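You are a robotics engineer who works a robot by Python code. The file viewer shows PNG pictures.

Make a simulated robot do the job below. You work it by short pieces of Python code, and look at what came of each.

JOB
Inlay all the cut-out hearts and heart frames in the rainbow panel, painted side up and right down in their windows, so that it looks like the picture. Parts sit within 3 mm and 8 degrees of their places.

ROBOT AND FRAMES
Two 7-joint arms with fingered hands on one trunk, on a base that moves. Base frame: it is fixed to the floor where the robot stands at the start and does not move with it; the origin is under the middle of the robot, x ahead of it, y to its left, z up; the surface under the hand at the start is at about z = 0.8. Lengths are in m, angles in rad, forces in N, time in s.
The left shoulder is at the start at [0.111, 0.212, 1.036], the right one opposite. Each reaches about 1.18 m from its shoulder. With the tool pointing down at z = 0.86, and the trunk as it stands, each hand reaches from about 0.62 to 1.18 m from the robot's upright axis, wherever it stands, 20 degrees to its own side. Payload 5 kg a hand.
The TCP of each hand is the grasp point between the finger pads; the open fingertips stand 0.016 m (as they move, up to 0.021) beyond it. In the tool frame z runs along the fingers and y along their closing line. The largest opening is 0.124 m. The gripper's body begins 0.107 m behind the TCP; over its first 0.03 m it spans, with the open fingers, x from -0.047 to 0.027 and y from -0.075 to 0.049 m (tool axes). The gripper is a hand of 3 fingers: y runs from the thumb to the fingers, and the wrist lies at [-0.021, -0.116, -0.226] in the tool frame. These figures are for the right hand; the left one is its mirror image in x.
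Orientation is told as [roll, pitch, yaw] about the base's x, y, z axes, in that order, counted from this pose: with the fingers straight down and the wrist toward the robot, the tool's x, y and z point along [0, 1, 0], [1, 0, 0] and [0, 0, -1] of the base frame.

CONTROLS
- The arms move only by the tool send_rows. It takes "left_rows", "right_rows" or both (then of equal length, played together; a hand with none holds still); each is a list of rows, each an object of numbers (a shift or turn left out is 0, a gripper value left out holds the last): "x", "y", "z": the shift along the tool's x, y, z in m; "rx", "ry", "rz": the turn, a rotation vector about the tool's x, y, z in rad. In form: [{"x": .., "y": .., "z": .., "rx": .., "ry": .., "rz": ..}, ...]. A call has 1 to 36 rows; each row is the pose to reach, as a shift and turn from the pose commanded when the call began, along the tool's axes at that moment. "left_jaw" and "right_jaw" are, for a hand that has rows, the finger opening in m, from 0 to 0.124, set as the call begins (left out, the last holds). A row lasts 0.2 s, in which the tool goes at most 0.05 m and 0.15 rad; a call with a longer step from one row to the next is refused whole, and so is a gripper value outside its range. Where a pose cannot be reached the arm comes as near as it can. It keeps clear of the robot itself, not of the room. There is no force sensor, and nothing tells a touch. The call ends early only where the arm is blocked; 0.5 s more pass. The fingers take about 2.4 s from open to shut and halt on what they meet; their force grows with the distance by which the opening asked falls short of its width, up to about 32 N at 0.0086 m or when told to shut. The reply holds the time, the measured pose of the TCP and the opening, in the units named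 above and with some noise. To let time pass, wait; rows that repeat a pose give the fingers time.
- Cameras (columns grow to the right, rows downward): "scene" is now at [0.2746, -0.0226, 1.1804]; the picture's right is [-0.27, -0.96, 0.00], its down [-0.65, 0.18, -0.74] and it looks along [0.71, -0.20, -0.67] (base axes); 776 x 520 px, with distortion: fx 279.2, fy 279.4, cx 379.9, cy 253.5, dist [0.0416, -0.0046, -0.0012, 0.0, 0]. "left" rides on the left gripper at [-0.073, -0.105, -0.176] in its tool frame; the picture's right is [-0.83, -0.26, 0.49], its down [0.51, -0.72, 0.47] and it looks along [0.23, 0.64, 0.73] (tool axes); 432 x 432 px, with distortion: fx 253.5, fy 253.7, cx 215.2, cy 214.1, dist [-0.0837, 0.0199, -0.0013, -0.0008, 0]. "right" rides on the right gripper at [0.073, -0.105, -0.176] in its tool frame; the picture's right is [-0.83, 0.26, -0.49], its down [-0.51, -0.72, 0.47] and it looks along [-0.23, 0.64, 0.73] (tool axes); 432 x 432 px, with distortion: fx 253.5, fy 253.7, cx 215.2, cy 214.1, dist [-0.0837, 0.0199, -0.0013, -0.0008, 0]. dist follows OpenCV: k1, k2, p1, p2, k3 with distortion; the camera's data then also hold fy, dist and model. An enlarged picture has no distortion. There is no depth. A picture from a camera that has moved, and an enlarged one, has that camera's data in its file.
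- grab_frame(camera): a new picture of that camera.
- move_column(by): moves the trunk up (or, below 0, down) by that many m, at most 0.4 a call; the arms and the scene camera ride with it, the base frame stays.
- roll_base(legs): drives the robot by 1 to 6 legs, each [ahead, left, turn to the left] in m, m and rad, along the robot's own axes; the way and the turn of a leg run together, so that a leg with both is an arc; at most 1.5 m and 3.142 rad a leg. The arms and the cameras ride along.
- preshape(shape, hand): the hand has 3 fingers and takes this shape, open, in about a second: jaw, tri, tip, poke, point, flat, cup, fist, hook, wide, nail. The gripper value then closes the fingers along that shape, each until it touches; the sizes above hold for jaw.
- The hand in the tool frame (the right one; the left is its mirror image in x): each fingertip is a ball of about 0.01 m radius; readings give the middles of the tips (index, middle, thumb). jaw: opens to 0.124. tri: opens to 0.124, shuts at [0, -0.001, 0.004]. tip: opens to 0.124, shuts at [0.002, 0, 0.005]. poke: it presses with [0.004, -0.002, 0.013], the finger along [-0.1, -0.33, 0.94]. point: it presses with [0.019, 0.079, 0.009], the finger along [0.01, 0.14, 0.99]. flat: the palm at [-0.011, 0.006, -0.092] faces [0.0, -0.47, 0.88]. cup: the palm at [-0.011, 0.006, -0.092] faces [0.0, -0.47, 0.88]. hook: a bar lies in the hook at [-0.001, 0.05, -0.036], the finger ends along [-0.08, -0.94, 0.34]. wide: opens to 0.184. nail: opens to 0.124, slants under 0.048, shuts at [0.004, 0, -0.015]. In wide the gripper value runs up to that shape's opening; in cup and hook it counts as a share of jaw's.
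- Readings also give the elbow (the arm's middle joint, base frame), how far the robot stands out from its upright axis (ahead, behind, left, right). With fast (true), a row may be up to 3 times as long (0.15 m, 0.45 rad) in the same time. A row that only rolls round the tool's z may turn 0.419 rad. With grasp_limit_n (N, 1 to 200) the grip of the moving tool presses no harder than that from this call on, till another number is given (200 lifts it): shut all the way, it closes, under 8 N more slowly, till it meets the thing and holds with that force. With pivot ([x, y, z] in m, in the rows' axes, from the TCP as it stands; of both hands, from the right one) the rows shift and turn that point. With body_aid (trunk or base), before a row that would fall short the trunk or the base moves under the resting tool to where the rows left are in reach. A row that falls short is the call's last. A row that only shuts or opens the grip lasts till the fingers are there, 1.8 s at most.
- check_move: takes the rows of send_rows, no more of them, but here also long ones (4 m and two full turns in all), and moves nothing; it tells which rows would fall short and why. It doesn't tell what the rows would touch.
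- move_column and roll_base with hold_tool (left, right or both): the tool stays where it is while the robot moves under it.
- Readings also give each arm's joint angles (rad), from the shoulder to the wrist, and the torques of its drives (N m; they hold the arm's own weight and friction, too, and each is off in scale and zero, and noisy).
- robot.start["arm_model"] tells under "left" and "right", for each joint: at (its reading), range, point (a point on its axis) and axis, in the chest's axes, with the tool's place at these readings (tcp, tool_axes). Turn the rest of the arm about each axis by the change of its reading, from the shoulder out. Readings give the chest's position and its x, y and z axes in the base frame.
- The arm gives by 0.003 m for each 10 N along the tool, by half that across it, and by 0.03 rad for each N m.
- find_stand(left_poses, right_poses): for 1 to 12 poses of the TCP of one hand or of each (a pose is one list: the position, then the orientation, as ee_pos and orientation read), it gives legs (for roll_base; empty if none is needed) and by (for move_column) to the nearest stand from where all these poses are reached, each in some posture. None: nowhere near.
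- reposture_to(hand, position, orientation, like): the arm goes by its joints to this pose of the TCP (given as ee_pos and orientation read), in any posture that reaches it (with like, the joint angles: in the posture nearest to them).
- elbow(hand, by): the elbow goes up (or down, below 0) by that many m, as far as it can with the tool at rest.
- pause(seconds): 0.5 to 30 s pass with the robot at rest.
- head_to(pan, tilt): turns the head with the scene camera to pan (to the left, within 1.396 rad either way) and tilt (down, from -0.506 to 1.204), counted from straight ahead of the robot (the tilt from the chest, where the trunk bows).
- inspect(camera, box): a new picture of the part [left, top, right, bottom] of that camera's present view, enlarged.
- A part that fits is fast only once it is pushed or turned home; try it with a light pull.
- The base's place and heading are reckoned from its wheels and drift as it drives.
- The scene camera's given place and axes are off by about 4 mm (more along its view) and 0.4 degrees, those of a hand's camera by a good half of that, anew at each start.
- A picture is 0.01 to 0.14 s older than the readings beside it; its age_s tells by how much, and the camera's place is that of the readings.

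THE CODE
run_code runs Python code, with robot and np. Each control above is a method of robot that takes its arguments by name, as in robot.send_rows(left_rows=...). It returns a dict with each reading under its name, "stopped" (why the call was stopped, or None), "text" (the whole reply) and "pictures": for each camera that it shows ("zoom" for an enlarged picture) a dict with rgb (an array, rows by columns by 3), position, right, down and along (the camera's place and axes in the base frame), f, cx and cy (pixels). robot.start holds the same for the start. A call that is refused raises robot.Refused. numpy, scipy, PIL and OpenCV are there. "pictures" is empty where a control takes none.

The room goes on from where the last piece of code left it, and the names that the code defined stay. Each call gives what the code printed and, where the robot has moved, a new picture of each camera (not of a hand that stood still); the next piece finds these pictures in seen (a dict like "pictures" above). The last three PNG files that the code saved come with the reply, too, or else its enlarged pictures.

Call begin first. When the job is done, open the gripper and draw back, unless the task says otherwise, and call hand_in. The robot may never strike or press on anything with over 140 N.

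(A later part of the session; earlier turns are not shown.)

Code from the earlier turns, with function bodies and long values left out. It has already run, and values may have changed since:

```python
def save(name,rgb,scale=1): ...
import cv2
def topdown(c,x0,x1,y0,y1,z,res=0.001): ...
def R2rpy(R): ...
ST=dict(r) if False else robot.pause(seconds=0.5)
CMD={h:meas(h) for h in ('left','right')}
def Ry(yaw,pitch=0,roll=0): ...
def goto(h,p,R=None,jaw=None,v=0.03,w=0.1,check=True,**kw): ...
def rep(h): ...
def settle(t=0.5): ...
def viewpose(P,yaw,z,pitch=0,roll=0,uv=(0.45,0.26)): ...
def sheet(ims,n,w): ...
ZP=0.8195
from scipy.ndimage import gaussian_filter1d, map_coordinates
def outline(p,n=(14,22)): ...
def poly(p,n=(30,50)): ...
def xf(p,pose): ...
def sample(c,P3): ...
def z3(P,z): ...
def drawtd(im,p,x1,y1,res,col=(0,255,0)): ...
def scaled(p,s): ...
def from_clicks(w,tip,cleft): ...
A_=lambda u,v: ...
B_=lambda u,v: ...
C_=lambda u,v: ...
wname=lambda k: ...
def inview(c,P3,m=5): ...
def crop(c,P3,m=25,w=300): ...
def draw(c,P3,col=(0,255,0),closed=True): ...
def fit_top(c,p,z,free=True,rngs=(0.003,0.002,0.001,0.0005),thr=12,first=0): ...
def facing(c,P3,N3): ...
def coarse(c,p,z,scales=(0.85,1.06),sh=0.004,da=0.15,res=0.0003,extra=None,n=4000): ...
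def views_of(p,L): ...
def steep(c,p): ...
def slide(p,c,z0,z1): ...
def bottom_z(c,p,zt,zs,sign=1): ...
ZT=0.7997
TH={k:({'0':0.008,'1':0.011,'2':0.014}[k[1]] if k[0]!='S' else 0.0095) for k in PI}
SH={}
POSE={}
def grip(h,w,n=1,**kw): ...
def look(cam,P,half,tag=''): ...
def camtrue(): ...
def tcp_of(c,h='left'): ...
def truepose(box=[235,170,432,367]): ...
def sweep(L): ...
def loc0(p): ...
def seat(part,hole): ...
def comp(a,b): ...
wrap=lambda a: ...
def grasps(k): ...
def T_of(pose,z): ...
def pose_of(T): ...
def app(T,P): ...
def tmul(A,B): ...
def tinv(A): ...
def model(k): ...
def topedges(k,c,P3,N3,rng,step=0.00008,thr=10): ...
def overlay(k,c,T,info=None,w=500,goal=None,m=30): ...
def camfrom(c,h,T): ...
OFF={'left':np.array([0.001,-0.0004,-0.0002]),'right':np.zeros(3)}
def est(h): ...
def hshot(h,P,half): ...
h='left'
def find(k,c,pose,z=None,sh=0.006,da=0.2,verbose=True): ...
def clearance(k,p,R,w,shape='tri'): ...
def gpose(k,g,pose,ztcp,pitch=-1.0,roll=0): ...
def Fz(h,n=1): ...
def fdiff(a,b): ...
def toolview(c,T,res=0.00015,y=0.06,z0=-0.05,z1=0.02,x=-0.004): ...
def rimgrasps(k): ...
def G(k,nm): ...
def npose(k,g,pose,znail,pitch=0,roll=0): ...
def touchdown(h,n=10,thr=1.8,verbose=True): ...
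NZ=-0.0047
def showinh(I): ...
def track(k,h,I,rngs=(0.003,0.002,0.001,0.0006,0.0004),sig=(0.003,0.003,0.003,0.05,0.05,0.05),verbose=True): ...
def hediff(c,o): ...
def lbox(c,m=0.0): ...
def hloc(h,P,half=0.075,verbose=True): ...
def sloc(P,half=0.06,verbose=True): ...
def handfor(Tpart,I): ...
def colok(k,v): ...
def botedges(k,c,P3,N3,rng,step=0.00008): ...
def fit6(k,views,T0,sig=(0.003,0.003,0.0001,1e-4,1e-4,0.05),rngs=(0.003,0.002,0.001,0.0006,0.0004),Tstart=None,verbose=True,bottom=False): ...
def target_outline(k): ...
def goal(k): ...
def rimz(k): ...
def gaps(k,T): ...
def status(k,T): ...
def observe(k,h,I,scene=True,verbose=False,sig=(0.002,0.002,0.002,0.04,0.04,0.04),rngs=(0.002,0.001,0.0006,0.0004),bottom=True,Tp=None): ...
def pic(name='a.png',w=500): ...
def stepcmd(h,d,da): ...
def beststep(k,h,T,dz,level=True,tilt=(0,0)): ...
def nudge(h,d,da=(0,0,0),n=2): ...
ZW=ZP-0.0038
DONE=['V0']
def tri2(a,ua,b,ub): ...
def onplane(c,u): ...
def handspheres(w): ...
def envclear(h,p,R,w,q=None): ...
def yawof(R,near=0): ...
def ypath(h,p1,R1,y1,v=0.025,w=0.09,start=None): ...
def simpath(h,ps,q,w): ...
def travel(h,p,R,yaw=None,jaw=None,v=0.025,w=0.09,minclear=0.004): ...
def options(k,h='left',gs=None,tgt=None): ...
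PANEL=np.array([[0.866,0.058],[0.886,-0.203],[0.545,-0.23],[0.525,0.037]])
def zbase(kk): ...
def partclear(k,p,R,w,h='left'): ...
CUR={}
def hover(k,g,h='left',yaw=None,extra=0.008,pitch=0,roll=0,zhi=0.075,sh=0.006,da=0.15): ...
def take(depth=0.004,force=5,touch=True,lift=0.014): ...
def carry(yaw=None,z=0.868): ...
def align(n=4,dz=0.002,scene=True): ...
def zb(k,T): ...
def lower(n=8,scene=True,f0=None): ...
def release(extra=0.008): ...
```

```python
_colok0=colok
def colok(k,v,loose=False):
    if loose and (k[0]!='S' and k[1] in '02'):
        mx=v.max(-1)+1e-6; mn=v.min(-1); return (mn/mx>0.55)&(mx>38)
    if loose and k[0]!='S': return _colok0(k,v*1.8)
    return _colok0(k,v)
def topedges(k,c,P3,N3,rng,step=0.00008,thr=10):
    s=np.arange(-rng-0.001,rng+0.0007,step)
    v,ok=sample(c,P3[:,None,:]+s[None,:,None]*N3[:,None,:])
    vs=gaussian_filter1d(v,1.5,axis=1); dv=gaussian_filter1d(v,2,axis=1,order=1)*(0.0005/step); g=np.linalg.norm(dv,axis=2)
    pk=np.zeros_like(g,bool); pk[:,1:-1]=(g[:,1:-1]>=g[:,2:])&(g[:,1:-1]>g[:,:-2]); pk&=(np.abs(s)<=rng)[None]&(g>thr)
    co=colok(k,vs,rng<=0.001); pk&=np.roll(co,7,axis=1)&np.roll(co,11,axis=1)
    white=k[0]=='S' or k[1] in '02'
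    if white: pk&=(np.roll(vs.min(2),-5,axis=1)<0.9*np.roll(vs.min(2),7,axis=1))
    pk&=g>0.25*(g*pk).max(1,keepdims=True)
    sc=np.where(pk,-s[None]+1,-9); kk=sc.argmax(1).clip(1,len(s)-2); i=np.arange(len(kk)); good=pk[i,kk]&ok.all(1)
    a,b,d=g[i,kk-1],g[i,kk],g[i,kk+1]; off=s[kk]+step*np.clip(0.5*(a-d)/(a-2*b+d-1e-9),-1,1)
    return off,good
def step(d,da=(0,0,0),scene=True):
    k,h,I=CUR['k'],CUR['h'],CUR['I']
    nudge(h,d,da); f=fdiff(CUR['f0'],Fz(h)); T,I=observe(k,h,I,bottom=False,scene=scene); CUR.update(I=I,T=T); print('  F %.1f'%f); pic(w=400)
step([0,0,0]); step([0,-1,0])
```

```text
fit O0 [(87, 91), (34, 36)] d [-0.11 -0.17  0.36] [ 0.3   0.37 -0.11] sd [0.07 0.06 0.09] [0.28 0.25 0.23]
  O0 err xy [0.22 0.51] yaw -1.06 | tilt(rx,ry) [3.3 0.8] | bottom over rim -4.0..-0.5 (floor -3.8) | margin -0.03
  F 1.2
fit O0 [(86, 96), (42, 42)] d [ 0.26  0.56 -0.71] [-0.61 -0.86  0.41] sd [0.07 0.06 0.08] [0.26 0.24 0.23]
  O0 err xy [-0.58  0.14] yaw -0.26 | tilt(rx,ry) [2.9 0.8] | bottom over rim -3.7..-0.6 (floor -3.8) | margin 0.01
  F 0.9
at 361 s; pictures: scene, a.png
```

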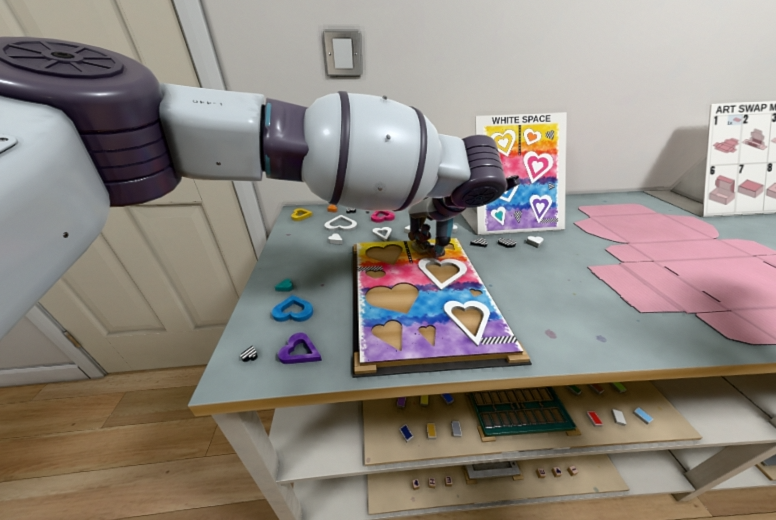

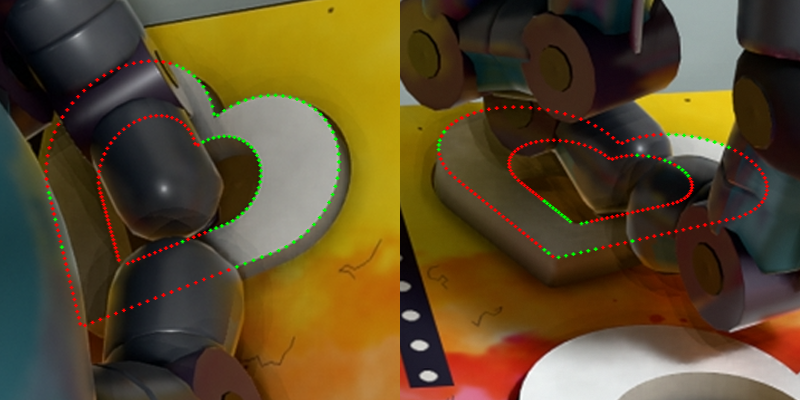

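```python
print(OFF[h]*1000); step([1,-1,0]); print(OFF[h]*1000)
```

```text
[ 0.30334536 -0.3446446   1.78932066]
fit O0 [(87, 91), (41, 42)] d [-0.23  0.12  0.39] [-0.05  0.46  0.47] sd [0.07 0.06 0.08] [0.26 0.23 0.21]
  O0 err xy [ 0.23 -0.49] yaw -0.04 | tilt(rx,ry) [2.8 0.7] | bottom over rim -4.0..-1.0 (floor -3.8) | margin -0.04
  F -0.9
[ 0.36919798 -0.01755299  0.94076263]
at 361 s; pictures: scene, a.png
```

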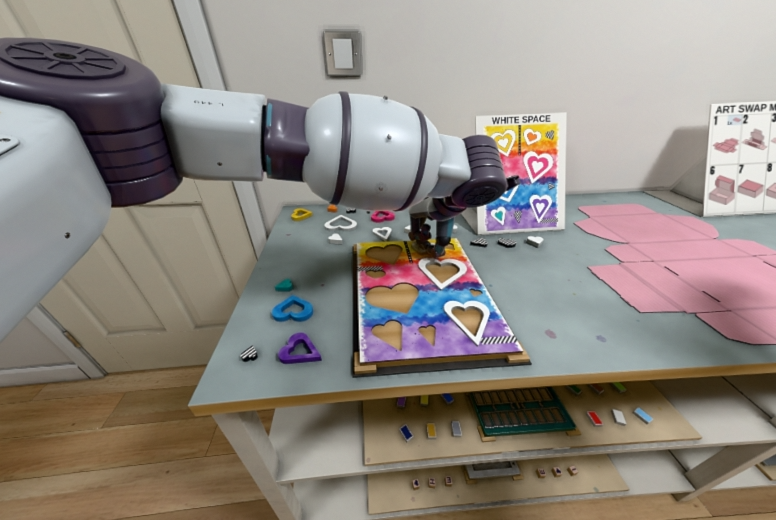

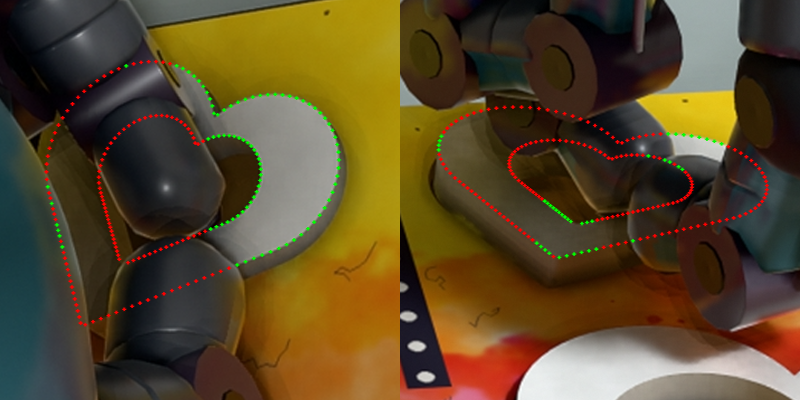

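```python
release(extra=0.007)
```

```text
fit O0 [(128, 131), (189, 189)] d [ 0.14  0.05 -0.06] [ 0.09 -0.23  0.04] sd [0.04 0.03 0.04] [0.12 0.1  0.14]
  O0 err xy [ 0.41 -0.44] yaw 0.00 | tilt(rx,ry) [ 0.1 -0.2] | bottom over rim -4.0..-3.7 (floor -3.8) | margin -0.07
DONE O0 3
at 366 s; pictures: scene, left, a.png
```

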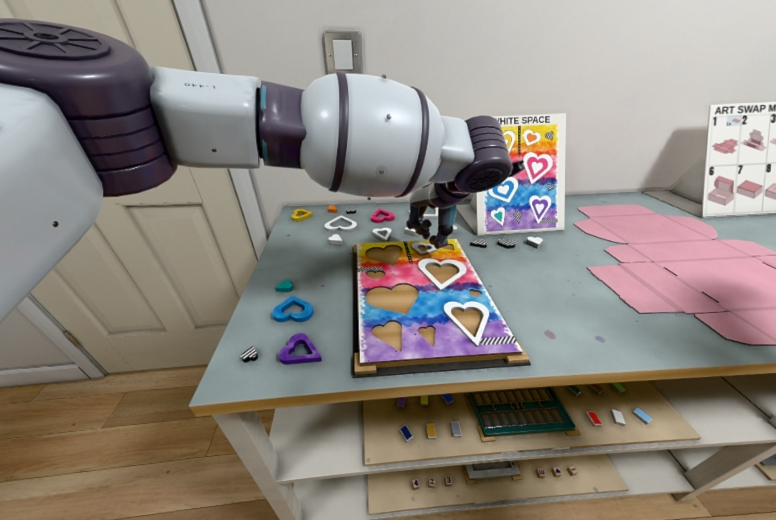

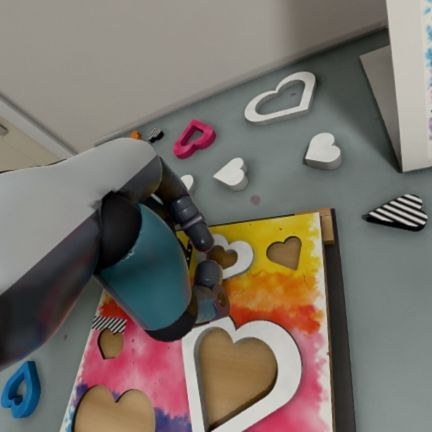

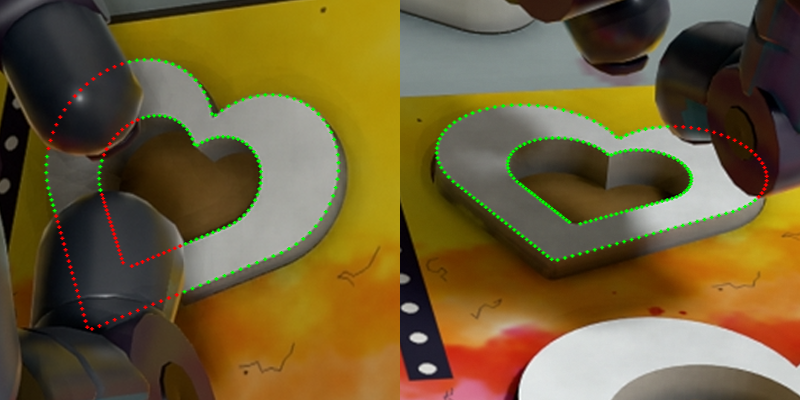

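```python
def lower(n=12,scene=True,f0=None):
    k,h,I,T=[CUR[a] for a in 'khIT']; CUR['f0']=f0=f0 or Fz(h,2); floor=(ZW-rimz(k))*1000; f=0; sp0=np.ptp(zb(k,T)); tried=0
    for i in range(n):
        z=zb(k,T); d=np.zeros(3); da=np.zeros(3); e=(pose_of(T)-goal(k))[:2]*1000
        stuck=z.max()>-1.5 and z.min()<0.2 and (np.ptp(z)>sp0+1.0 or f>1.6)
        if z.max()<-1.5:
            d[2]=-int(np.clip(np.floor(z.min()-floor-0.3),1,3)); d[:2]=-np.round(e*0.7)
            if f>1.6: break
        elif stuck:
            tried+=1
            if tried>3: break
            nn=T[1][:2,2]; want=nn/np.linalg.norm(nn)*0.55 if np.linalg.norm(nn)>0.015 else np.zeros(2)
            d[:2]=np.round(want-e)
            if not d.any():
                v=want-e; j=np.argmax(np.abs(v)); d[j]=np.sign(v[j])
            print('  caught, side step',d)
        else:
            m,d,da=beststep(k,h,T,T[0][2]-rimz(k),level=False); d[2]=-1
            if m<gaps(k,T).min()+0.1 or z.min()<-0.5: d[:2]=0; da[:]=0
            elif z.min()<1.0: d[2]=0
        nudge(h,d,da); f=fdiff(f0,Fz(h)); T,I=observe(k,h,I,bottom=False,scene=scene); CUR.update(I=I,T=T); z=zb(k,T); print('  F %.1f'%f,d,(OFF[h]*1000).round(1))
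        if z.max()<-1.5 and z.min()<floor+0.8: print('SEATED'); pic(w=400); return True
    pic(); print('in' if z.max()<-2 else 'NOT IN'); return z.max()<-2
hover('T0','Rthumbin'); take(force=8)
carry(); align()
if lower(): release()
```

```text
clear [(49.0, 'P2'), (42.5, 'Y0'), (23.6, 'P2'), (17.1, 'P2')] [0.078 0.151]
fit T0 [(95, 98)] d [ 0.08 -0.12 -0.01] [ 0.    0.   -0.13] sd [0.07 0.07 0.1 ] [0.01 0.01 0.15]
moved [ 1.1 -1.1] -0.1 dz -0.1 inl 96
touch [(0.7968, 1.5), (0.7958, 3.0)]
width 0.0002 [[-0.0056, 0.0089, -0.0141], [0.0123, -0.0033, -0.0703], [-0.002, -0.0135, -0.0164]] F -0.2
fit T0 [(67, 73)] d [5.05 0.76 0.45] [ 0.22  0.71 -7.05] sd [0.14 0.28 0.47] [0.54 0.91 0.56]
  inhand [  1.4  -18.25   1.16] [  0.26   0.7  107.24]
fit T0 [(32, 47)] d [ 0.28 -0.48 -0.96] [-2.82  6.25 -2.48] sd [0.21 0.34 0.59] [0.87 1.18 0.8 ]
  inhand [  0.78 -17.11   2.97] [ -5.52   9.42 103.51]
width 0.0 part bottom z 12.5
put at [ 0.589 -0.036  0.834] [  7.9   7.6 -84.5]
fit T0 [(64, 71)] d [-1.11  0.44  0.59] [ 2.4  -2.05  1.75] sd [0.3  0.19 0.48] [0.86 0.92 0.6 ]
  inhand [  0.09 -18.04   2.38] [ -3.63   6.85 105.5 ]
fit T0 [(63, 73), (75, 77), (40, 42), (32, 33)] d [-0.25 -1.13  1.26] [ 7.64 -4.15  3.14] sd [0.14 0.05 0.18] [0.31 0.23 0.16]
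  T0 err xy [0.25 0.02] yaw 3.03 | tilt(rx,ry) [ 7.8 -4.1] | bottom over rim 10.0..19.4 (floor -3.8) | margin -0.73
  step [ -1.   0. -10.] [-4.5 -7.5 -3. ] -> margin 0.43
fit T0 [(63, 72), (93, 95), (37, 40), (30, 30)] d [ 0.01 -0.06 -0.01] [ 0.09 -0.35 -0.02] sd [0.1  0.05 0.13] [0.27 0.14 0.12]
  T0 err xy [-0.02  0.53] yaw 0.13 | tilt(rx,ry) [ 0.2 -0.2] | bottom over rim 2.4..2.7 (floor -3.8) | margin -0.04
  step [ 0. -1. -1.] [0. 0. 0.] -> margin 0.03
fit T0 [(63, 70), (93, 94), (37, 41), (31, 31)] d [ 0.08 -0.07 -0.1 ] [-0.03 -0.14  0.05] sd [0.1  0.05 0.14] [0.28 0.15 0.13]
  T0 err xy [ 0.08 -1.09] yaw 0.13 | tilt(rx,ry) [ 0.  -0.4] | bottom over rim 1.2..1.6 (floor -3.8) | margin -0.58
  step [0. 1. 1.] [0. 0. 0.] -> margin 0.42
fit T0 [(66, 72), (92, 97), (37, 39), (30, 31)] d [-0.08  0.07  0.1 ] [ 0.05  0.17 -0.09] sd [0.1  0.05 0.14] [0.28 0.14 0.12]
  T0 err xy [-0.06  0.05] yaw 0.06 | tilt(rx,ry) [ 0.1 -0.2] | bottom over rim 2.4..2.6 (floor -3.8) | margin 0.42
  step [ 0.  0. -1.] [0. 0. 0.] -> margin 0.42
  step [0. 0. 0.] [0. 0. 0.] -> margin 0.42
fit T0 [(65, 71), (92, 96)] d [-0.01  0.    0.04] [ 0.06  0.03 -0.04] sd [0.11 0.05 0.15] [0.32 0.14 0.13]
  T0 err xy [-0.11  0.01] yaw 0.01 | tilt(rx,ry) [ 0.2 -0.2] | bottom over rim 1.4..1.6 (floor -3.8) | margin 0.43
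  F -0.1 [ 0.  0. -1.] [ 0.8 -0.4 -0.2]
  step [0. 0. 0.] [0. 0. 0.] -> margin 0.43
fit T0 [(58, 71), (55, 75)] d [-0.33  0.4   0.12] [ 0.31  1.65 -0.08] sd [0.12 0.06 0.17] [0.39 0.18 0.17]
  T0 err xy [-0.72  0.48] yaw -0.05 | tilt(rx,ry) [0.5 1.5] | bottom over rim -0.1..1.5 (floor -3.8) | margin -0.32
  F -0.1 [ 0.  0. -1.] [ 0.7 -0.3 -0.2]
  caught, side step [ 1. -1.  0.]
fit T0 [(65, 70), (93, 97)] d [ 0.39 -0.41 -0.22] [-0.48 -1.64  0.  ] sd [0.11 0.05 0.15] [0.32 0.14 0.13]
  T0 err xy [ 1.08 -1.12] yaw -0.04 | tilt(rx,ry) [ 0.1 -0.1] | bottom over rim 0.3..0.4 (floor -3.8) | margin -1.01
  F 0.8 [ 1. -1.  0.] [ 0.9 -0.4 -0.3]
  step [-1.  1.  0.] [0. 0. 0.] -> margin 0.35
fit T0 [(73, 85), (81, 94)] d [ 0.43  0.69 -0.54] [-3.53  0.28 -0.96] sd [0.1  0.06 0.14] [0.29 0.16 0.17]
  T0 err xy [0.41 0.2 ] yaw -1.00 | tilt(rx,ry) [-3.5  0.1] | bottom over rim -0.9..2.2 (floor -3.8) | margin -0.16
  F -0.3 [-1.  1.  0.] [ 0.8 -0.3  0.8]
  caught, side step [-1.  0.  0.]
fit T0 [(77, 87), (82, 93)] d [-0.09  0.04  0.01] [ 0.02  0.3  -0.13] sd [0.1  0.06 0.14] [0.29 0.16 0.17]
  T0 err xy [-0.66  0.14] yaw -1.12 | tilt(rx,ry) [-3.5  0.4] | bottom over rim -1.0..2.1 (floor -3.8) | margin -0.69
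  F 0.8 [-1.  0.  0.] [ 0.9 -0.4  0.7]
  caught, side step [1. 0. 0.]
fit T0 [(77, 87), (92, 94)] d [ 0.02 -0.14 -0.07] [0.29 0.11 0.53] sd [0.1  0.06 0.14] [0.28 0.15 0.15]
  T0 err xy [0.21 0.04] yaw -0.58 | tilt(rx,ry) [-3.2  0.5] | bottom over rim -1.9..1.0 (floor -3.8) | margin 0.17
  F 0.7 [1. 0. 0.] [ 0.8 -0.4 -0.3]
NOT IN
at 406 s; pictures: scene, left, a.png
```

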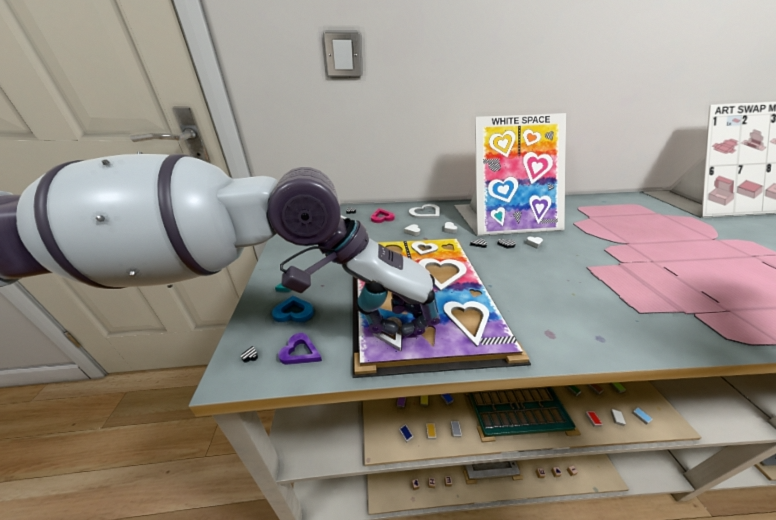

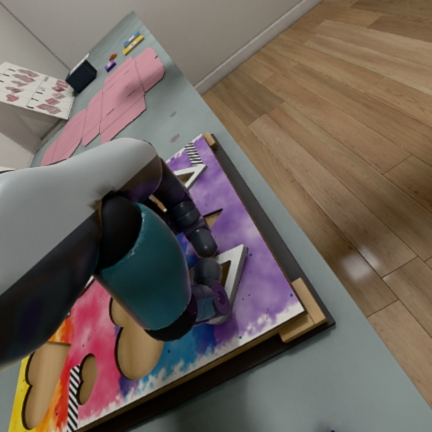

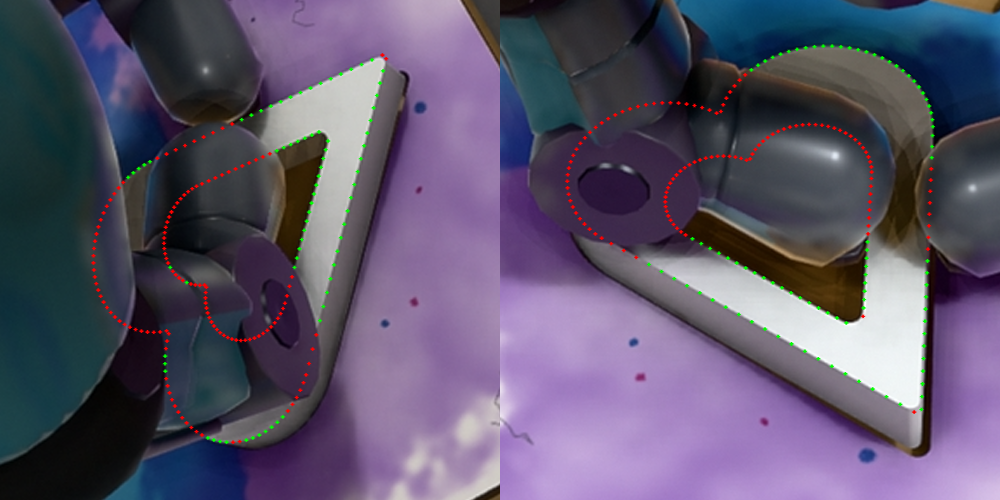

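```python
def lower(n=14,scene=True,f0=None):
    k,h,I,T=[CUR[a] for a in 'khIT']; CUR['f0']=f0=f0 or Fz(h,2); floor=(ZW-rimz(k))*1000; f=0; tried=0; lag=0
    for i in range(n):
        z=zb(k,T); d=np.zeros(3); da=np.zeros(3); e=(pose_of(T)-goal(k))[:2]*1000; hz=observe.Th[0][2]
        stuck=-1.5<z.max()<0.7 and (lag>0.7 or f>1.8)
        if z.max()<=-1.5:
            d[2]=-int(np.clip(np.floor(z.min()-floor-0.3),1,3)); d[:2]=-np.round(e*0.7)
            if f>1.8: break
        elif stuck:
            tried+=1
            if tried>3: break
            nn=T[1][:2,2]; want=nn/np.linalg.norm(nn)*0.5 if np.linalg.norm(nn)>0.015 else np.zeros(2)
            d[:2]=np.round(want-e)
            if not d.any():
                v=want-e; j=np.argmax(np.abs(v)); d[j]=np.sign(v[j])
            print('  caught, side step',d); lag=0
        else:
            import io,contextlib
            with contextlib.redirect_stdout(io.StringIO()): m,d,da=beststep(k,h,T,T[0][2]-rimz(k),level=False)
            d[2]=-1
            if m<gaps(k,T).min()+0.15: d[:2]=0; da[:]=0
            elif z.min()<1.0 and gaps(k,T).min()<-0.15: d[2]=0
            if f>2.5: break
        nudge(h,d,da); f=fdiff(f0,Fz(h)); T,I=observe(k,h,I,bottom=False,scene=scene); CUR.update(I=I,T=T); z2=zb(k,T)
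        if d[2]<0 and z2.max()<0.7: lag=max(0,lag+(z2.max()-z.max())-(observe.Th[0][2]-hz)*1000)
        z=z2; print('  F %.1f lag %.1f'%(f,lag),d,da[2],(OFF[h]*1000).round(1))
        if z.max()<-1.5 and z.min()<floor+0.8: print('SEATED'); pic(w=400); return True
    pic(); print('in' if z.max()<-2 else 'NOT IN'); return z.max()<-2
if lower(f0=CUR['f0']): release(extra=0.007)
```

```text
fit T0 [(78, 89), (83, 95)] d [ 0.14  0.1  -0.03] [-0.53  0.02 -0.39] sd [0.1  0.06 0.14] [0.28 0.16 0.16]
  T0 err xy [0.23 0.01] yaw -0.48 | tilt(rx,ry) [-3.8  0.5] | bottom over rim -2.4..1.0 (floor -3.8) | margin 0.18
  F -0.2 lag 0.0 [ 0.  0. -1.] 0.5 [ 0.8 -0.5  0.6]
fit T0 [(79, 87), (91, 95)] d [-0.08 -0.01  0.01] [ 0.06  0.03 -0.01] sd [0.1  0.06 0.14] [0.27 0.15 0.16]
  T0 err xy [0.07 0.07] yaw 0.06 | tilt(rx,ry) [-3.7  0.6] | bottom over rim -3.4..-0.0 (floor -3.8) | margin 0.44
  F 1.0 lag 0.1 [ 0.  0. -1.] 0.5 [ 0.9 -0.4  0.5]
fit T0 [(79, 88), (97, 98)] d [-0.07  0.03  0.24] [ 0.58 -0.03  0.07] sd [0.1  0.05 0.13] [0.25 0.14 0.14]
  T0 err xy [-0.01  0.21] yaw 0.05 | tilt(rx,ry) [-3.1  0.6] | bottom over rim -3.9..-0.9 (floor -3.8) | margin 0.33
  F -0.1 lag 0.2 [ 0.  0. -1.] 0.0 [ 0.9 -0.4  0.5]
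fit T0 [(77, 84), (97, 99)] d [ 0.06 -0.04  0.41] [ 1.04 -0.1  -0.12] sd [0.1  0.05 0.13] [0.25 0.14 0.13]
  T0 err xy [0.18 0.29] yaw -0.01 | tilt(rx,ry) [-2.1  0.4] | bottom over rim -4.0..-2.0 (floor -3.8) | margin 0.18
  F 0.2 lag 0.1 [ 0.  0. -1.] 0.0 [ 1.  -0.4  0.4]
SEATED
fit T0 [(122, 126), (186, 187)] d [-0.06  0.26 -0.04] [-0.02 -0.24 -0.45] sd [0.07 0.03 0.09] [0.2  0.18 0.12]
  T0 err xy [0.15 0.55] yaw -0.45 | tilt(rx,ry) [-0.  -0.2] | bottom over rim -4.0..-3.7 (floor -3.8) | margin -0.08
DONE T0 4
at 413 s; pictures: scene, left, a.png
```

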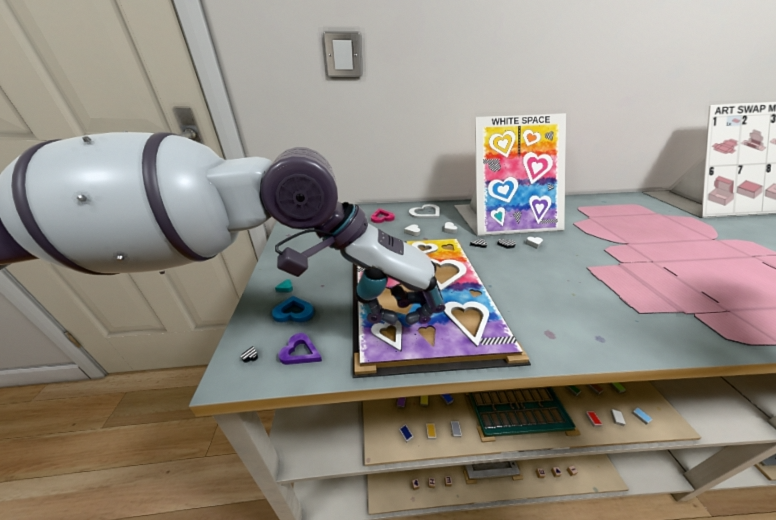

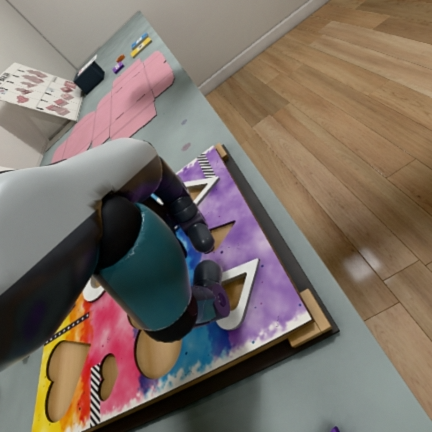

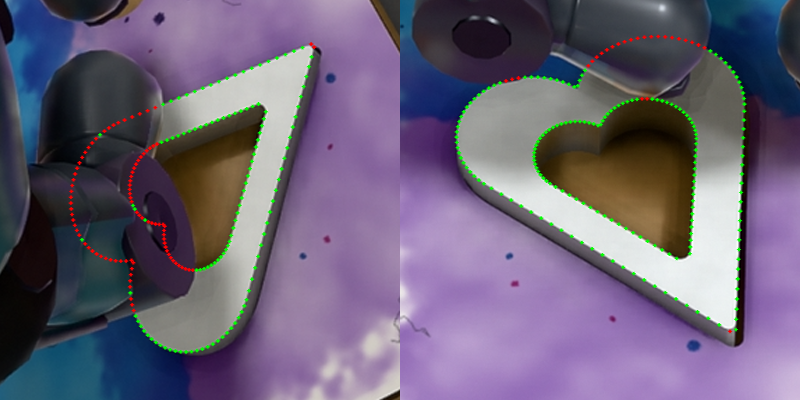

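```python
hover('Y0','Rthumbin',yaw=53); take(force=8)
carry(yaw=-112); align()
if lower(): release()
```

```text
clear [(59.1, 'S1'), (49.1, 'V2'), (41.8, 'O1'), (31.2, 'Y1')] [0.065 0.212]
fit Y0 [(115, 137)] d [ 0.06  0.22 -0.1 ] [-0.    0.   -0.02] sd [0.04 0.06 0.09] [0.01 0.01 0.12]
moved [-0.8 -0.6] -0.0 dz -0.7 inl 136
touch [(0.7966, 0.4), (0.7956, 0.5), (0.7946, -0.1), (0.7936, 1.9)]
width 0.0022 [[-0.0062, 0.0109, -0.0144], [0.0138, -0.0033, -0.0708], [-0.0012, -0.0139, -0.0171]] F 1.1
fit Y0 [(127, 130)] d [-3.58  0.45  0.02] [ 0.13  0.05 -4.94] sd [0.05 0.12 0.21] [0.28 0.26 0.17]
  inhand [ -1.36 -31.73  -0.25] [-1.3000e-01 -5.0000e-02  1.2522e+02]
fit Y0 [(129, 130)] d [ 1.28 -1.04 -3.97] [8.73 0.86 0.92] sd [0.05 0.11 0.22] [0.49 0.39 0.19]
  inhand [ -1.66 -30.85   4.08] [-10.71  -2.37 125.85]
width 0.0022 part bottom z 9.0
put at [ 0.811 -0.047  0.833] [  -8.2    7.3 -107.7]
fit Y0 [(124, 127)] d [ 0.45 -0.55  0.71] [ 1.1  -2.01 -0.84] sd [0.06 0.08 0.24] [0.67 0.47 0.16]
  inhand [ -0.96 -30.78   3.24] [-10.28  -4.74 125.44]
fit Y0 [(130, 134), (127, 130), (0, 0), (34, 38)] d [-0.03  0.09  0.25] [ 0.4   0.18 -0.02] sd [0.04 0.03 0.05] [0.1  0.09 0.09]
  Y0 err xy [ 0.34 -0.62] yaw -0.11 | tilt(rx,ry) [0.4 0.1] | bottom over rim 14.4..15.1 (floor -3.8) | margin -0.30
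  step [  0.   1. -13.] [0. 0. 0.] -> margin -0.12
fit Y0 [(129, 131), (139, 139), (1, 1), (22, 23)] d [-0.01  0.01  0.2 ] [ 0.09 -0.12  0.04] sd [0.04 0.03 0.05] [0.09 0.08 0.09]
  Y0 err xy [0.7  0.56] yaw -0.08 | tilt(rx,ry) [0.4 0.1] | bottom over rim 0.8..1.5 (floor -3.8) | margin -0.50
  step [-1. -1.  1.] [0. 0. 0.] -> margin -0.13
fit Y0 [(131, 133), (138, 140), (1, 1), (19, 21)] d [ 0.01 -0.02 -0.18] [-0.02  0.14 -0.02] sd [0.04 0.03 0.05] [0.09 0.08 0.09]
  Y0 err xy [-0.26 -0.45] yaw -0.09 | tilt(rx,ry) [0.4 0.1] | bottom over rim 1.8..2.5 (floor -3.8) | margin -0.13
  step [0. 0. 0.] [0. 0. 0.] -> margin -0.13
fit Y0 [(131, 134), (140, 141)] d [-0.02  0.02  0.06] [-0.02 -0.07  0.03] sd [0.04 0.03 0.04] [0.09 0.08 0.09]
  Y0 err xy [-0.22 -0.4 ] yaw -0.07 | tilt(rx,ry) [0.4 0.1] | bottom over rim 0.6..1.3 (floor -3.8) | margin -0.07
  F -0.8 lag 0.0 [ 0.  0. -1.] 0.0 [ 1.3 -0.7  0. ]
fit Y0 [(129, 133), (143, 144)] d [ 0.03 -0.02 -0.05] [-0.03  0.02 -0.01] sd [0.04 0.03 0.04] [0.09 0.08 0.09]
  Y0 err xy [-0.19 -0.38] yaw -0.07 | tilt(rx,ry) [0.4 0.1] | bottom over rim -0.5..0.2 (floor -3.8) | margin -0.03
  F -0.1 lag 0.0 [ 0.  0. -1.] 0.0 [ 1.3 -0.7 -0.1]
fit Y0 [(131, 133), (143, 145)] d [-0.02 -0.02 -0.15] [-0.06  0.16 -0.03] sd [0.04 0.03 0.04] [0.09 0.08 0.09]
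  Y0 err xy [-0.23 -0.43] yaw -0.10 | tilt(rx,ry) [0.4 0.1] | bottom over rim -0.3..0.3 (floor -3.8) | margin -0.10
  F -0.2 lag 0.0 [ 0.  0. -1.] 0.0 [ 1.3 -0.7  1.2]
fit Y0 [(129, 133), (141, 144)] d [0.   0.04 0.12] [ 0.06 -0.17  0.04] sd [0.04 0.03 0.04] [0.09 0.07 0.09]
  Y0 err xy [-0.15 -0.35] yaw -0.05 | tilt(rx,ry) [0.4 0.1] | bottom over rim -1.5..-0.9 (floor -3.8) | margin 0.02
  F 0.2 lag 0.1 [ 0.  0. -1.] 0.0 [ 1.4 -0.7  0.9]
fit Y0 [(131, 133), (142, 144)] d [-0.01  0.   -0.06] [-0.07  0.11 -0.02] sd [0.04 0.03 0.04] [0.08 0.07 0.09]
  Y0 err xy [-0.12 -0.34] yaw -0.08 | tilt(rx,ry) [0.4 0.1] | bottom over rim -3.0..-2.4 (floor -3.8) | margin 0.02
  F -0.4 lag 0.1 [ 0.  0. -1.] 0.0 [ 1.4 -0.7  0.5]
SEATED
fit Y0 [(137, 139), (205, 205)] d [ 0.07 -0.18 -0.08] [0.01 0.04 0.1 ] sd [0.04 0.02 0.04] [0.08 0.06 0.08]
  Y0 err xy [-0.06 -0.52] yaw 0.02 | tilt(rx,ry) [0. 0.] | bottom over rim -3.9..-3.9 (floor -3.8) | margin -0.10
DONE Y0 5
at 463 s; pictures: scene, left, a.png
```

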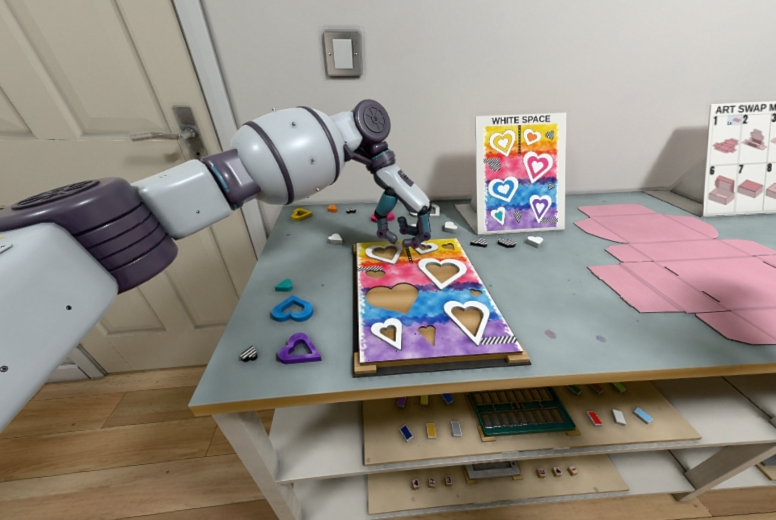

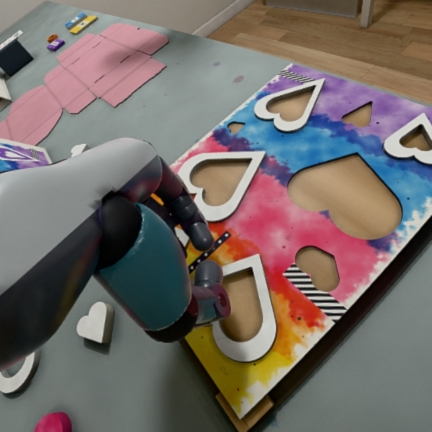

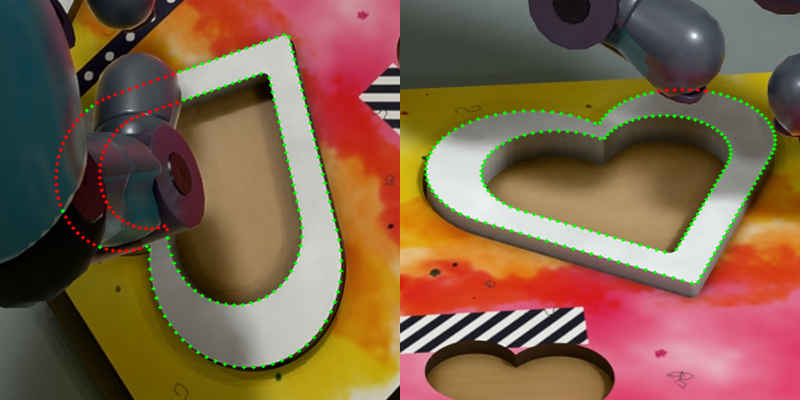

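```python
goto(h,np.r_[CMD[h][0][:2],0.875],v=0.012); travel(h,[0.88,-0.08,0.875],Ry(0),0)
hover('B0','Lindexin',yaw=0,zhi=0.06); rep(h)
```

```text
clear [(49.0, 'B2'), (33.7, 'P2'), (78.1, 'B2'), (97.7, 'B2')] [0.032 0.052]
fit B0 [(91, 123)] d [ 0.29  0.13 -0.06] [0.   0.   0.32] sd [0.09 0.05 0.1 ] [0.01 0.01 0.17]
moved [-0.   0.1] -0.2 dz -1.1 inl 134
left p [ 1.037  -0.1437  0.821 ] rpy [ 0.1 -0.1  0.1] err mm [ 1.4 -1.1  0.3] deg [ 0.11 -0.11  0.22] w 0.0158 q [2.281, -0.012, -1.639, 0.791, 1.14, -1.119, 0.927] chest [0.0941, 0.0002, 1.0514]
at 474 s; pictures: scene, left, a.png
```

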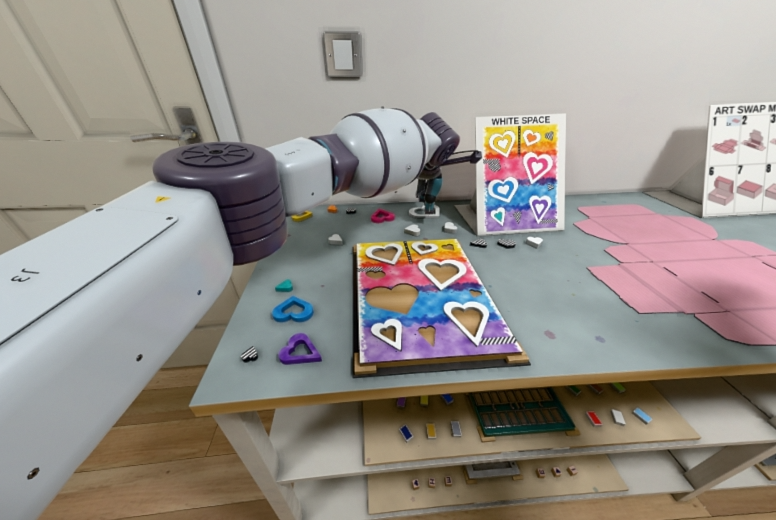

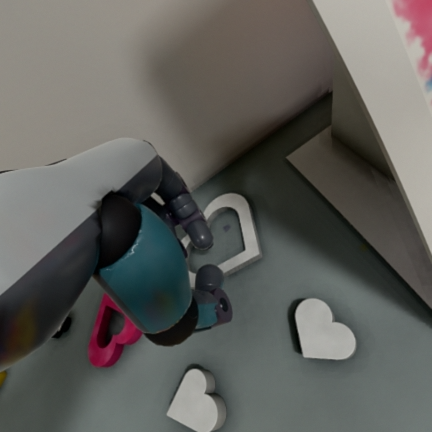

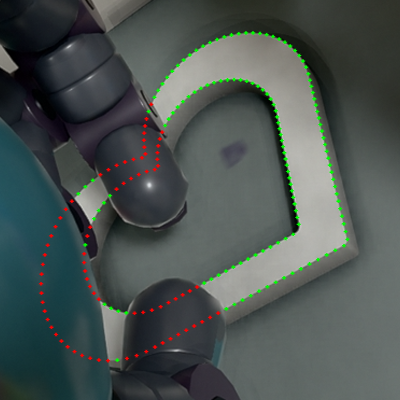

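```python
take(force=8,depth=0.0045)
carry(yaw=-18,z=0.862); align()
if lower(): release()
```

```text
touch [(0.7967, 0.4), (0.7957, 0.0), (0.7947, 1.2), (0.7937, 1.6), (0.7927, 3.5)]
width 0.0027 [[-0.0061, 0.0108, -0.0144], [0.0125, -0.0039, -0.0702], [-0.0027, -0.014, -0.0157]] F 1.1
fit B0 [(122, 126)] d [-1.29 -1.07 -0.6 ] [-0.19 -0.04 -3.31] sd [0.49 0.13 0.63] [0.21 0.29 0.15]
  inhand [-5.63 29.84 -0.05] [-0.17  0.09 28.81]
fit B0 [(120, 125)] d [0.87 1.58 0.63] [-0.04 -3.69  3.1 ] sd [0.5  0.13 0.63] [0.25 0.32 0.15]
  inhand [-4.61 31.04  0.27] [ 1.06 -4.24 29.94]
width 0.0018 part bottom z 11.9
put at [ 0.646 -0.016  0.835] [ -3.    3.1 -16. ]
fit B0 [(119, 122)] d [-0.26 -0.89 -0.62] [ 4.23 -2.25 -1.14] sd [0.62 0.06 0.93] [0.32 0.42 0.15]
  inhand [-4.87 31.21  0.87] [ 4.75 -7.39 28.63]
fit B0 [(120, 124), (111, 113), (18, 18), (44, 44)] d [-0.92  0.12  1.4 ] [ 0.47  0.64 -0.04] sd [0.11 0.03 0.15] [0.17 0.09 0.09]
  B0 err xy [-1.01 -0.77] yaw -0.10 | tilt(rx,ry) [0.5 0.6] | bottom over rim 14.8..16.1 (floor -3.8) | margin -0.78
  step [  1.   1. -14.] [-0.5 -0.5  0. ] -> margin 0.19
fit B0 [(120, 123), (112, 113), (11, 12), (40, 41)] d [-0.08  0.21 -0.92] [1.36 2.16 1.04] sd [0.11 0.03 0.15] [0.15 0.08 0.09]
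  B0 err xy [-1.14  1.11] yaw 0.97 | tilt(rx,ry) [1.3 2.7] | bottom over rim -2.1..2.5 (floor -3.8) | margin -1.36
  step [ 1. -1.  0.] [-0.5 -3.  -0.5] -> margin 0.04
fit B0 [(121, 123), (115, 115), (10, 11), (35, 35)] d [ 0.14  0.17 -0.7 ] [0.81 1.42 0.39] sd [0.14 0.04 0.18] [0.16 0.09 0.1 ]
  B0 err xy [0.41 0.17] yaw 0.91 | tilt(rx,ry) [0.7 1.1] | bottom over rim 0.4..2.5 (floor -3.8) | margin -0.41
  step [0. 0. 0.] [-0.5 -1.5 -1. ] -> margin 0.08
fit B0 [(122, 125), (119, 120), (8, 9), (34, 34)] d [ 0.35 -0.11 -0.62] [ 0.16 -0.15  0.08] sd [0.16 0.04 0.19] [0.15 0.09 0.09]
  B0 err xy [ 0.05 -0.71] yaw 0.09 | tilt(rx,ry) [ 0.  -0.2] | bottom over rim 1.9..2.2 (floor -3.8) | margin -0.26
  step [0. 1. 0.] [ 0.   0.  -0.5] -> margin 0.10
fit B0 [(119, 123), (116, 119), (8, 9), (33, 34)] d [-0.21  0.08  0.33] [-0.01  0.15 -0.03] sd [0.15 0.04 0.18] [0.15 0.09 0.09]
  B0 err xy [-0.12  0.08] yaw -0.37 | tilt(rx,ry) [ 0.1 -0.1] | bottom over rim 1.9..2.1 (floor -3.8) | margin 0.06
fit B0 [(119, 125), (116, 119)] d [ 0.21 -0.08 -0.33] [ 0.   -0.1   0.03] sd [0.16 0.05 0.2 ] [0.15 0.09 0.1 ]
  B0 err xy [-0.01 -0.01] yaw -0.38 | tilt(rx,ry) [ 0.1 -0.1] | bottom over rim 0.6..0.9 (floor -3.8) | margin 0.19
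  F -0.9 lag 0.0 [ 0.  0. -1.] 0.0 [ 0.7 -1.3  0.3]
fit B0 [(120, 125), (115, 120)] d [-0.07 -0.01  0.1 ] [ 0.02  0.03 -0.  ] sd [0.16 0.05 0.2 ] [0.16 0.09 0.1 ]
  B0 err xy [-0.21  0.07] yaw -0.40 | tilt(rx,ry) [ 0.1 -0.1] | bottom over rim -0.2..-0.1 (floor -3.8) | margin -0.03
  F 0.2 lag 0.1 [ 0.  0. -1.] 0.0 [ 0.6 -1.2  0.2]
fit B0 [(122, 128), (115, 120)] d [-0.19  0.08  0.24] [0.06 0.09 0.01] sd [0.17 0.05 0.2 ] [0.16 0.09 0.1 ]
  B0 err xy [-0.32  0.06] yaw -0.38 | tilt(rx,ry) [ 0.1 -0.1] | bottom over rim -1.3..-1.1 (floor -3.8) | margin -0.13
  F 0.2 lag 0.3 [ 0.  0. -1.] 0.0 [ 0.7 -1.3 -0.1]
fit B0 [(119, 124), (117, 117)] d [-0.1  -0.    0.14] [-0.    0.05  0.04] sd [0.17 0.05 0.21] [0.16 0.09 0.1 ]
  B0 err xy [-0.23  0.14] yaw 0.13 | tilt(rx,ry) [ 0. -0.] | bottom over rim -2.4..-2.3 (floor -3.8) | margin 0.18
  F 0.1 lag 0.4 [ 0.  0. -1.] 0.5 [ 0.8 -1.4 -0.4]
fit B0 [(120, 126), (117, 118)] d [-0.13  0.03  0.21] [ 0.1   0.03 -0.03] sd [0.17 0.05 0.21] [0.16 0.09 0.1 ]
  B0 err xy [-0.29  0.27] yaw 0.14 | tilt(rx,ry) [ 0.1 -0. ] | bottom over rim -2.3..-2.1 (floor -3.8) | margin 0.04
  F -0.3 lag 0.8 [ 0. -0. -1.] 0.0 [ 0.9 -1.4  0.5]
fit B0 [(122, 124), (117, 121)] d [ 0.03 -0.43 -0.27] [ 0.04 -0.09 -0.57] sd [0.16 0.05 0.2 ] [0.15 0.09 0.1 ]
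  B0 err xy [-0.33  0.33] yaw -0.45 | tilt(rx,ry) [ 0.2 -0. ] | bottom over rim -3.9..-3.5 (floor -3.8) | margin -0.26
  F 0.8 lag 0.5 [ 0. -0. -1.] 0.0 [ 0.8 -0.9  0.3]
SEATED
fit B0 [(131, 132), (132, 134)] d [ 0.04 -0.21 -0.13] [ 0.03  0.04 -0.24] sd [0.12 0.04 0.14] [0.11 0.08 0.09]
  B0 err xy [-0.29  0.13] yaw -0.69 | tilt(rx,ry) [0. 0.] | bottom over rim -4.0..-3.9 (floor -3.8) | margin -0.30
DONE B0 6
at 512 s; pictures: scene, left, a.png
```

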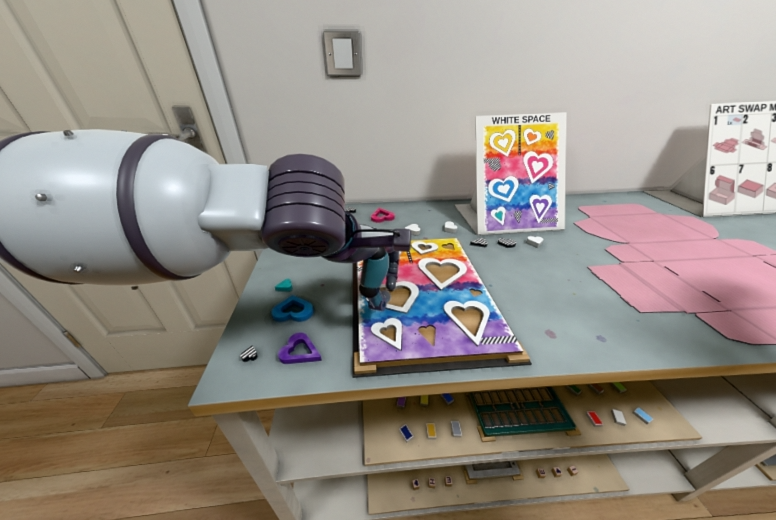

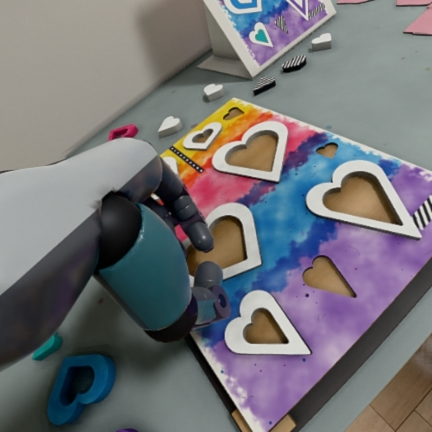

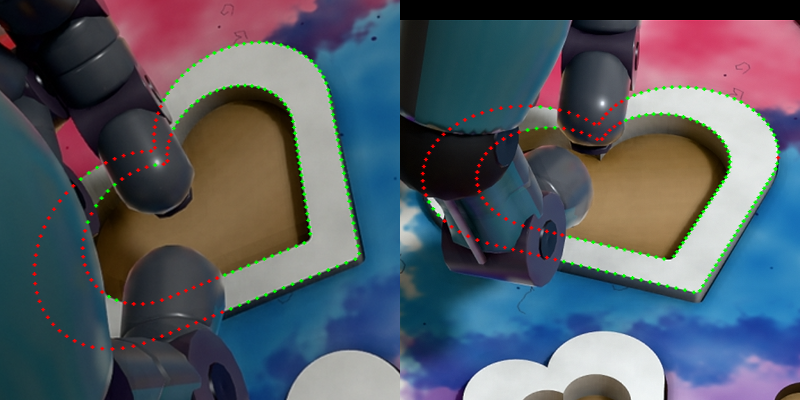

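```python
goto(h,np.r_[CMD[h][0][:2],0.885],v=0.012)
p,R=viewpose(np.array([0.585,0.17,0.81]),-60,0.89); travel(h,p,R,-60); settle()
c=hshot(h,[0.559,0.199,0.809],0.025)
im=topdown(c,0.534,0.584,0.174,0.224,ZT+0.0095,0.0001); drawtd(im,xf(SH['S3'],POSE['S3']),0.584,0.224,0.0001)
T,info=find('S3',c,POSE['S3'],sh=0.005,da=0.6)
save('a.png',sheet([im,overlay('S3',c,T,info[0])],2,500)); print(pose_of(T),np.degrees(pose_of(T)[2]))
for kk in ('V1','B1'):
    c2=hshot(h,np.r_[POSE[kk][:2],0.81],0.05); T2,info=find(kk,c2,POSE[kk]); print(((pose_of(T2)-POSE[kk])*[1000,1000,57.3]).round(1)); POSE[kk]=pose_of(T2)
for kk in ('V1','B1','P1','Y1','T1','O1','V2','P2','B2','Y2'): options(kk)
```

```text
fit S3 [(35, 40)] d [-0.34  0.14 -0.  ] [ 0.   -0.   -0.38] sd [0.11 0.08 0.1 ] [0.01 0.01 0.63]
[ 0.55676163  0.20118205 -1.25566596] -71.94436004774964
fit V1 [(195, 208)] d [0.07 0.   0.09] [-0.   -0.    0.08] sd [0.04 0.05 0.1 ] [0.01 0.01 0.12]
[0.8 0.3 0.2]
fit B1 [(148, 206)] d [0.1  0.09 0.09] [-0.   -0.    0.01] sd [0.06 0.05 0.1 ] [0.01 0.01 0.16]
[ 1.7 -0.6  0.1]
V1 Lthumbin  w6.8 -175 OK wall 396 card 335 =>  117 -- wall 390 card 230
V1 Lindexin  w6.8    5 -- wall 500 card 397 =>  -63 OK wall 477 card 245
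V1 Rthumbin  w7.5  -53 OK wall 482 card 345 => -121 OK wall 389 card 239
V1 Rindexin  w7.5  127 -- wall 391 card 280 =>   59 OK wall 466 card 248
B1 Lthumbin  w9.3  -30 OK wall 374 card 382 =>  161 -- wall 312 card 184 / -199 OK wall 312 card 184
B1 Lindexin  w9.3  150 -- wall 280 card 282 / -210 OK wall 280 card 282 =>  -19 OK wall 403 card 228
B1 Rthumbin  w11.2   50 OK wall 398 card 297 => -119 OK wall 328 card 221
B1 Rindexin  w11.2 -130 OK wall 292 card 389 =>   61 OK wall 428 card 223
P1 Lthumbin  w10.3  -39 OK wall  11 card 163 =>  116 OK wall 262 card 118
P1 Lindexin  w10.3  141 -- wall -84 card  60 / -219 -- wall -84 card  60 =>  -64 OK wall 348 card 132
P1 Rthumbin  w9.4   66 OK wall  47 card  83 => -140 OK wall 244 card 115
P1 Rindexin  w9.4 -114 -- wall -50 card 175 =>   40 OK wall 354 card 139
Y1 Lthumbin  w8.5 -131 -- wall -77 card 392 =>  153 -- wall 164 card 118 / -207 OK wall 164 card 118
Y1 Lindexin  w8.5   49 OK wall  30 card 299 =>  -27 OK wall 257 card 216
Y1 Rthumbin  w8.9  -36 OK wall -20 card 413 => -112 OK wall 191 card 156
Y1 Rindexin  w8.9  144 -- wall-114 card 312 / -216 -- wall-114 card 312 =>   68 OK wall 281 card 134
T1 Lthumb    w25.9 -126 OK wall 243 card 393 =>  -37 OK wall 472 card 239
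T1 Lfing     w25.9   54 OK wall 344 card 301 => -217 OK wall 378 card 219 /  143 -- wall 378 card 219
T1 Rthumb    w26.9   -4 OK wall 318 card 388 =>   84 -- wall 464 card 281
T1 Rfing     w26.9 -184 OK wall 223 card 362 /  176 -- wall 223 card 362 =>  -96 OK wall 441 card 279
O1 Lthumb    w29.8 -102 -- wall -76 card 305 =>  -59 OK wall 247 card  82
O1 Lfing     w29.8   78 -- wall -25 card 220 =>  121 OK wall 158 card  47
O1 Rthumb    w26.8  -19 OK wall -43 card 340 =>   24 OK wall 232 card 133
O1 Rfing     w26.8  161 -- wall-134 card 259 / -199 -- wall-134 card 259 => -156 OK wall 125 card 113
V2 Lthumb    w29.0   -7 OK wall 144 card 298 =>    5 -- wall 479 card 397
V2 Lfing     w29.0  173 -- wall  51 card 260 / -187 -- wall  51 card 260 => -175 OK wall 378 card 335
V2 Rthumb    w29.8  115 OK wall  82 card 196 =>  127 -- wall 401 card 299
V2 Rfing     w29.8  -65 OK wall 168 card 299 =>  -53 OK wall 493 card 355
P2 Lthumb    w37.4 -138 -- wall  28 card  91 =>  141 -- wall -68 card  79 / -219 -- wall -68 card  79
P2 Lfing     w37.4   42 OK wall 130 card  66 =>  -39 OK wall  26 card 176
P2 Rthumb    w36.3  -33 OK wall 114 card 104 => -114 -- wall -42 card 153
P2 Rfing     w36.3  147 -- wall  19 card   7 / -213 -- wall  19 card   7 =>   66 OK wall  51 card  62
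B2 Lthumb    w32.7 -104 -- wall  75 card -23 =>  150 -- wall 293 card 303 / -210 OK wall 293 card 303
B2 Lfing     w32.7   76 -- wall 133 card -14 =>  -30 OK wall 387 card 398
B2 Rthumb    w36.5  -24 OK wall 108 card   9 => -130 OK wall 303 card 368
B2 Rfing     w36.5  156 -- wall  15 card -76 / -204 -- wall  15 card -76 =>   50 OK wall 404 card 291
Y2 Lthumb    w31.4  -49 OK wall 214 card   9 =>   49 OK wall   7 card 310
Y2 Lfing     w31.4  131 -- wall 122 card -11 => -131 -- wall -96 card 402
Y2 Rthumb    w32.2   46 -- wall 218 card   2 =>  144 -- wall -96 card 322 / -216 -- wall -96 card 322
Y2 Rfing     w32.2 -134 -- wall 115 card  -5 =>  -36 OK wall  -1 card 419
at 517 s; pictures: scene, left, a.png
```

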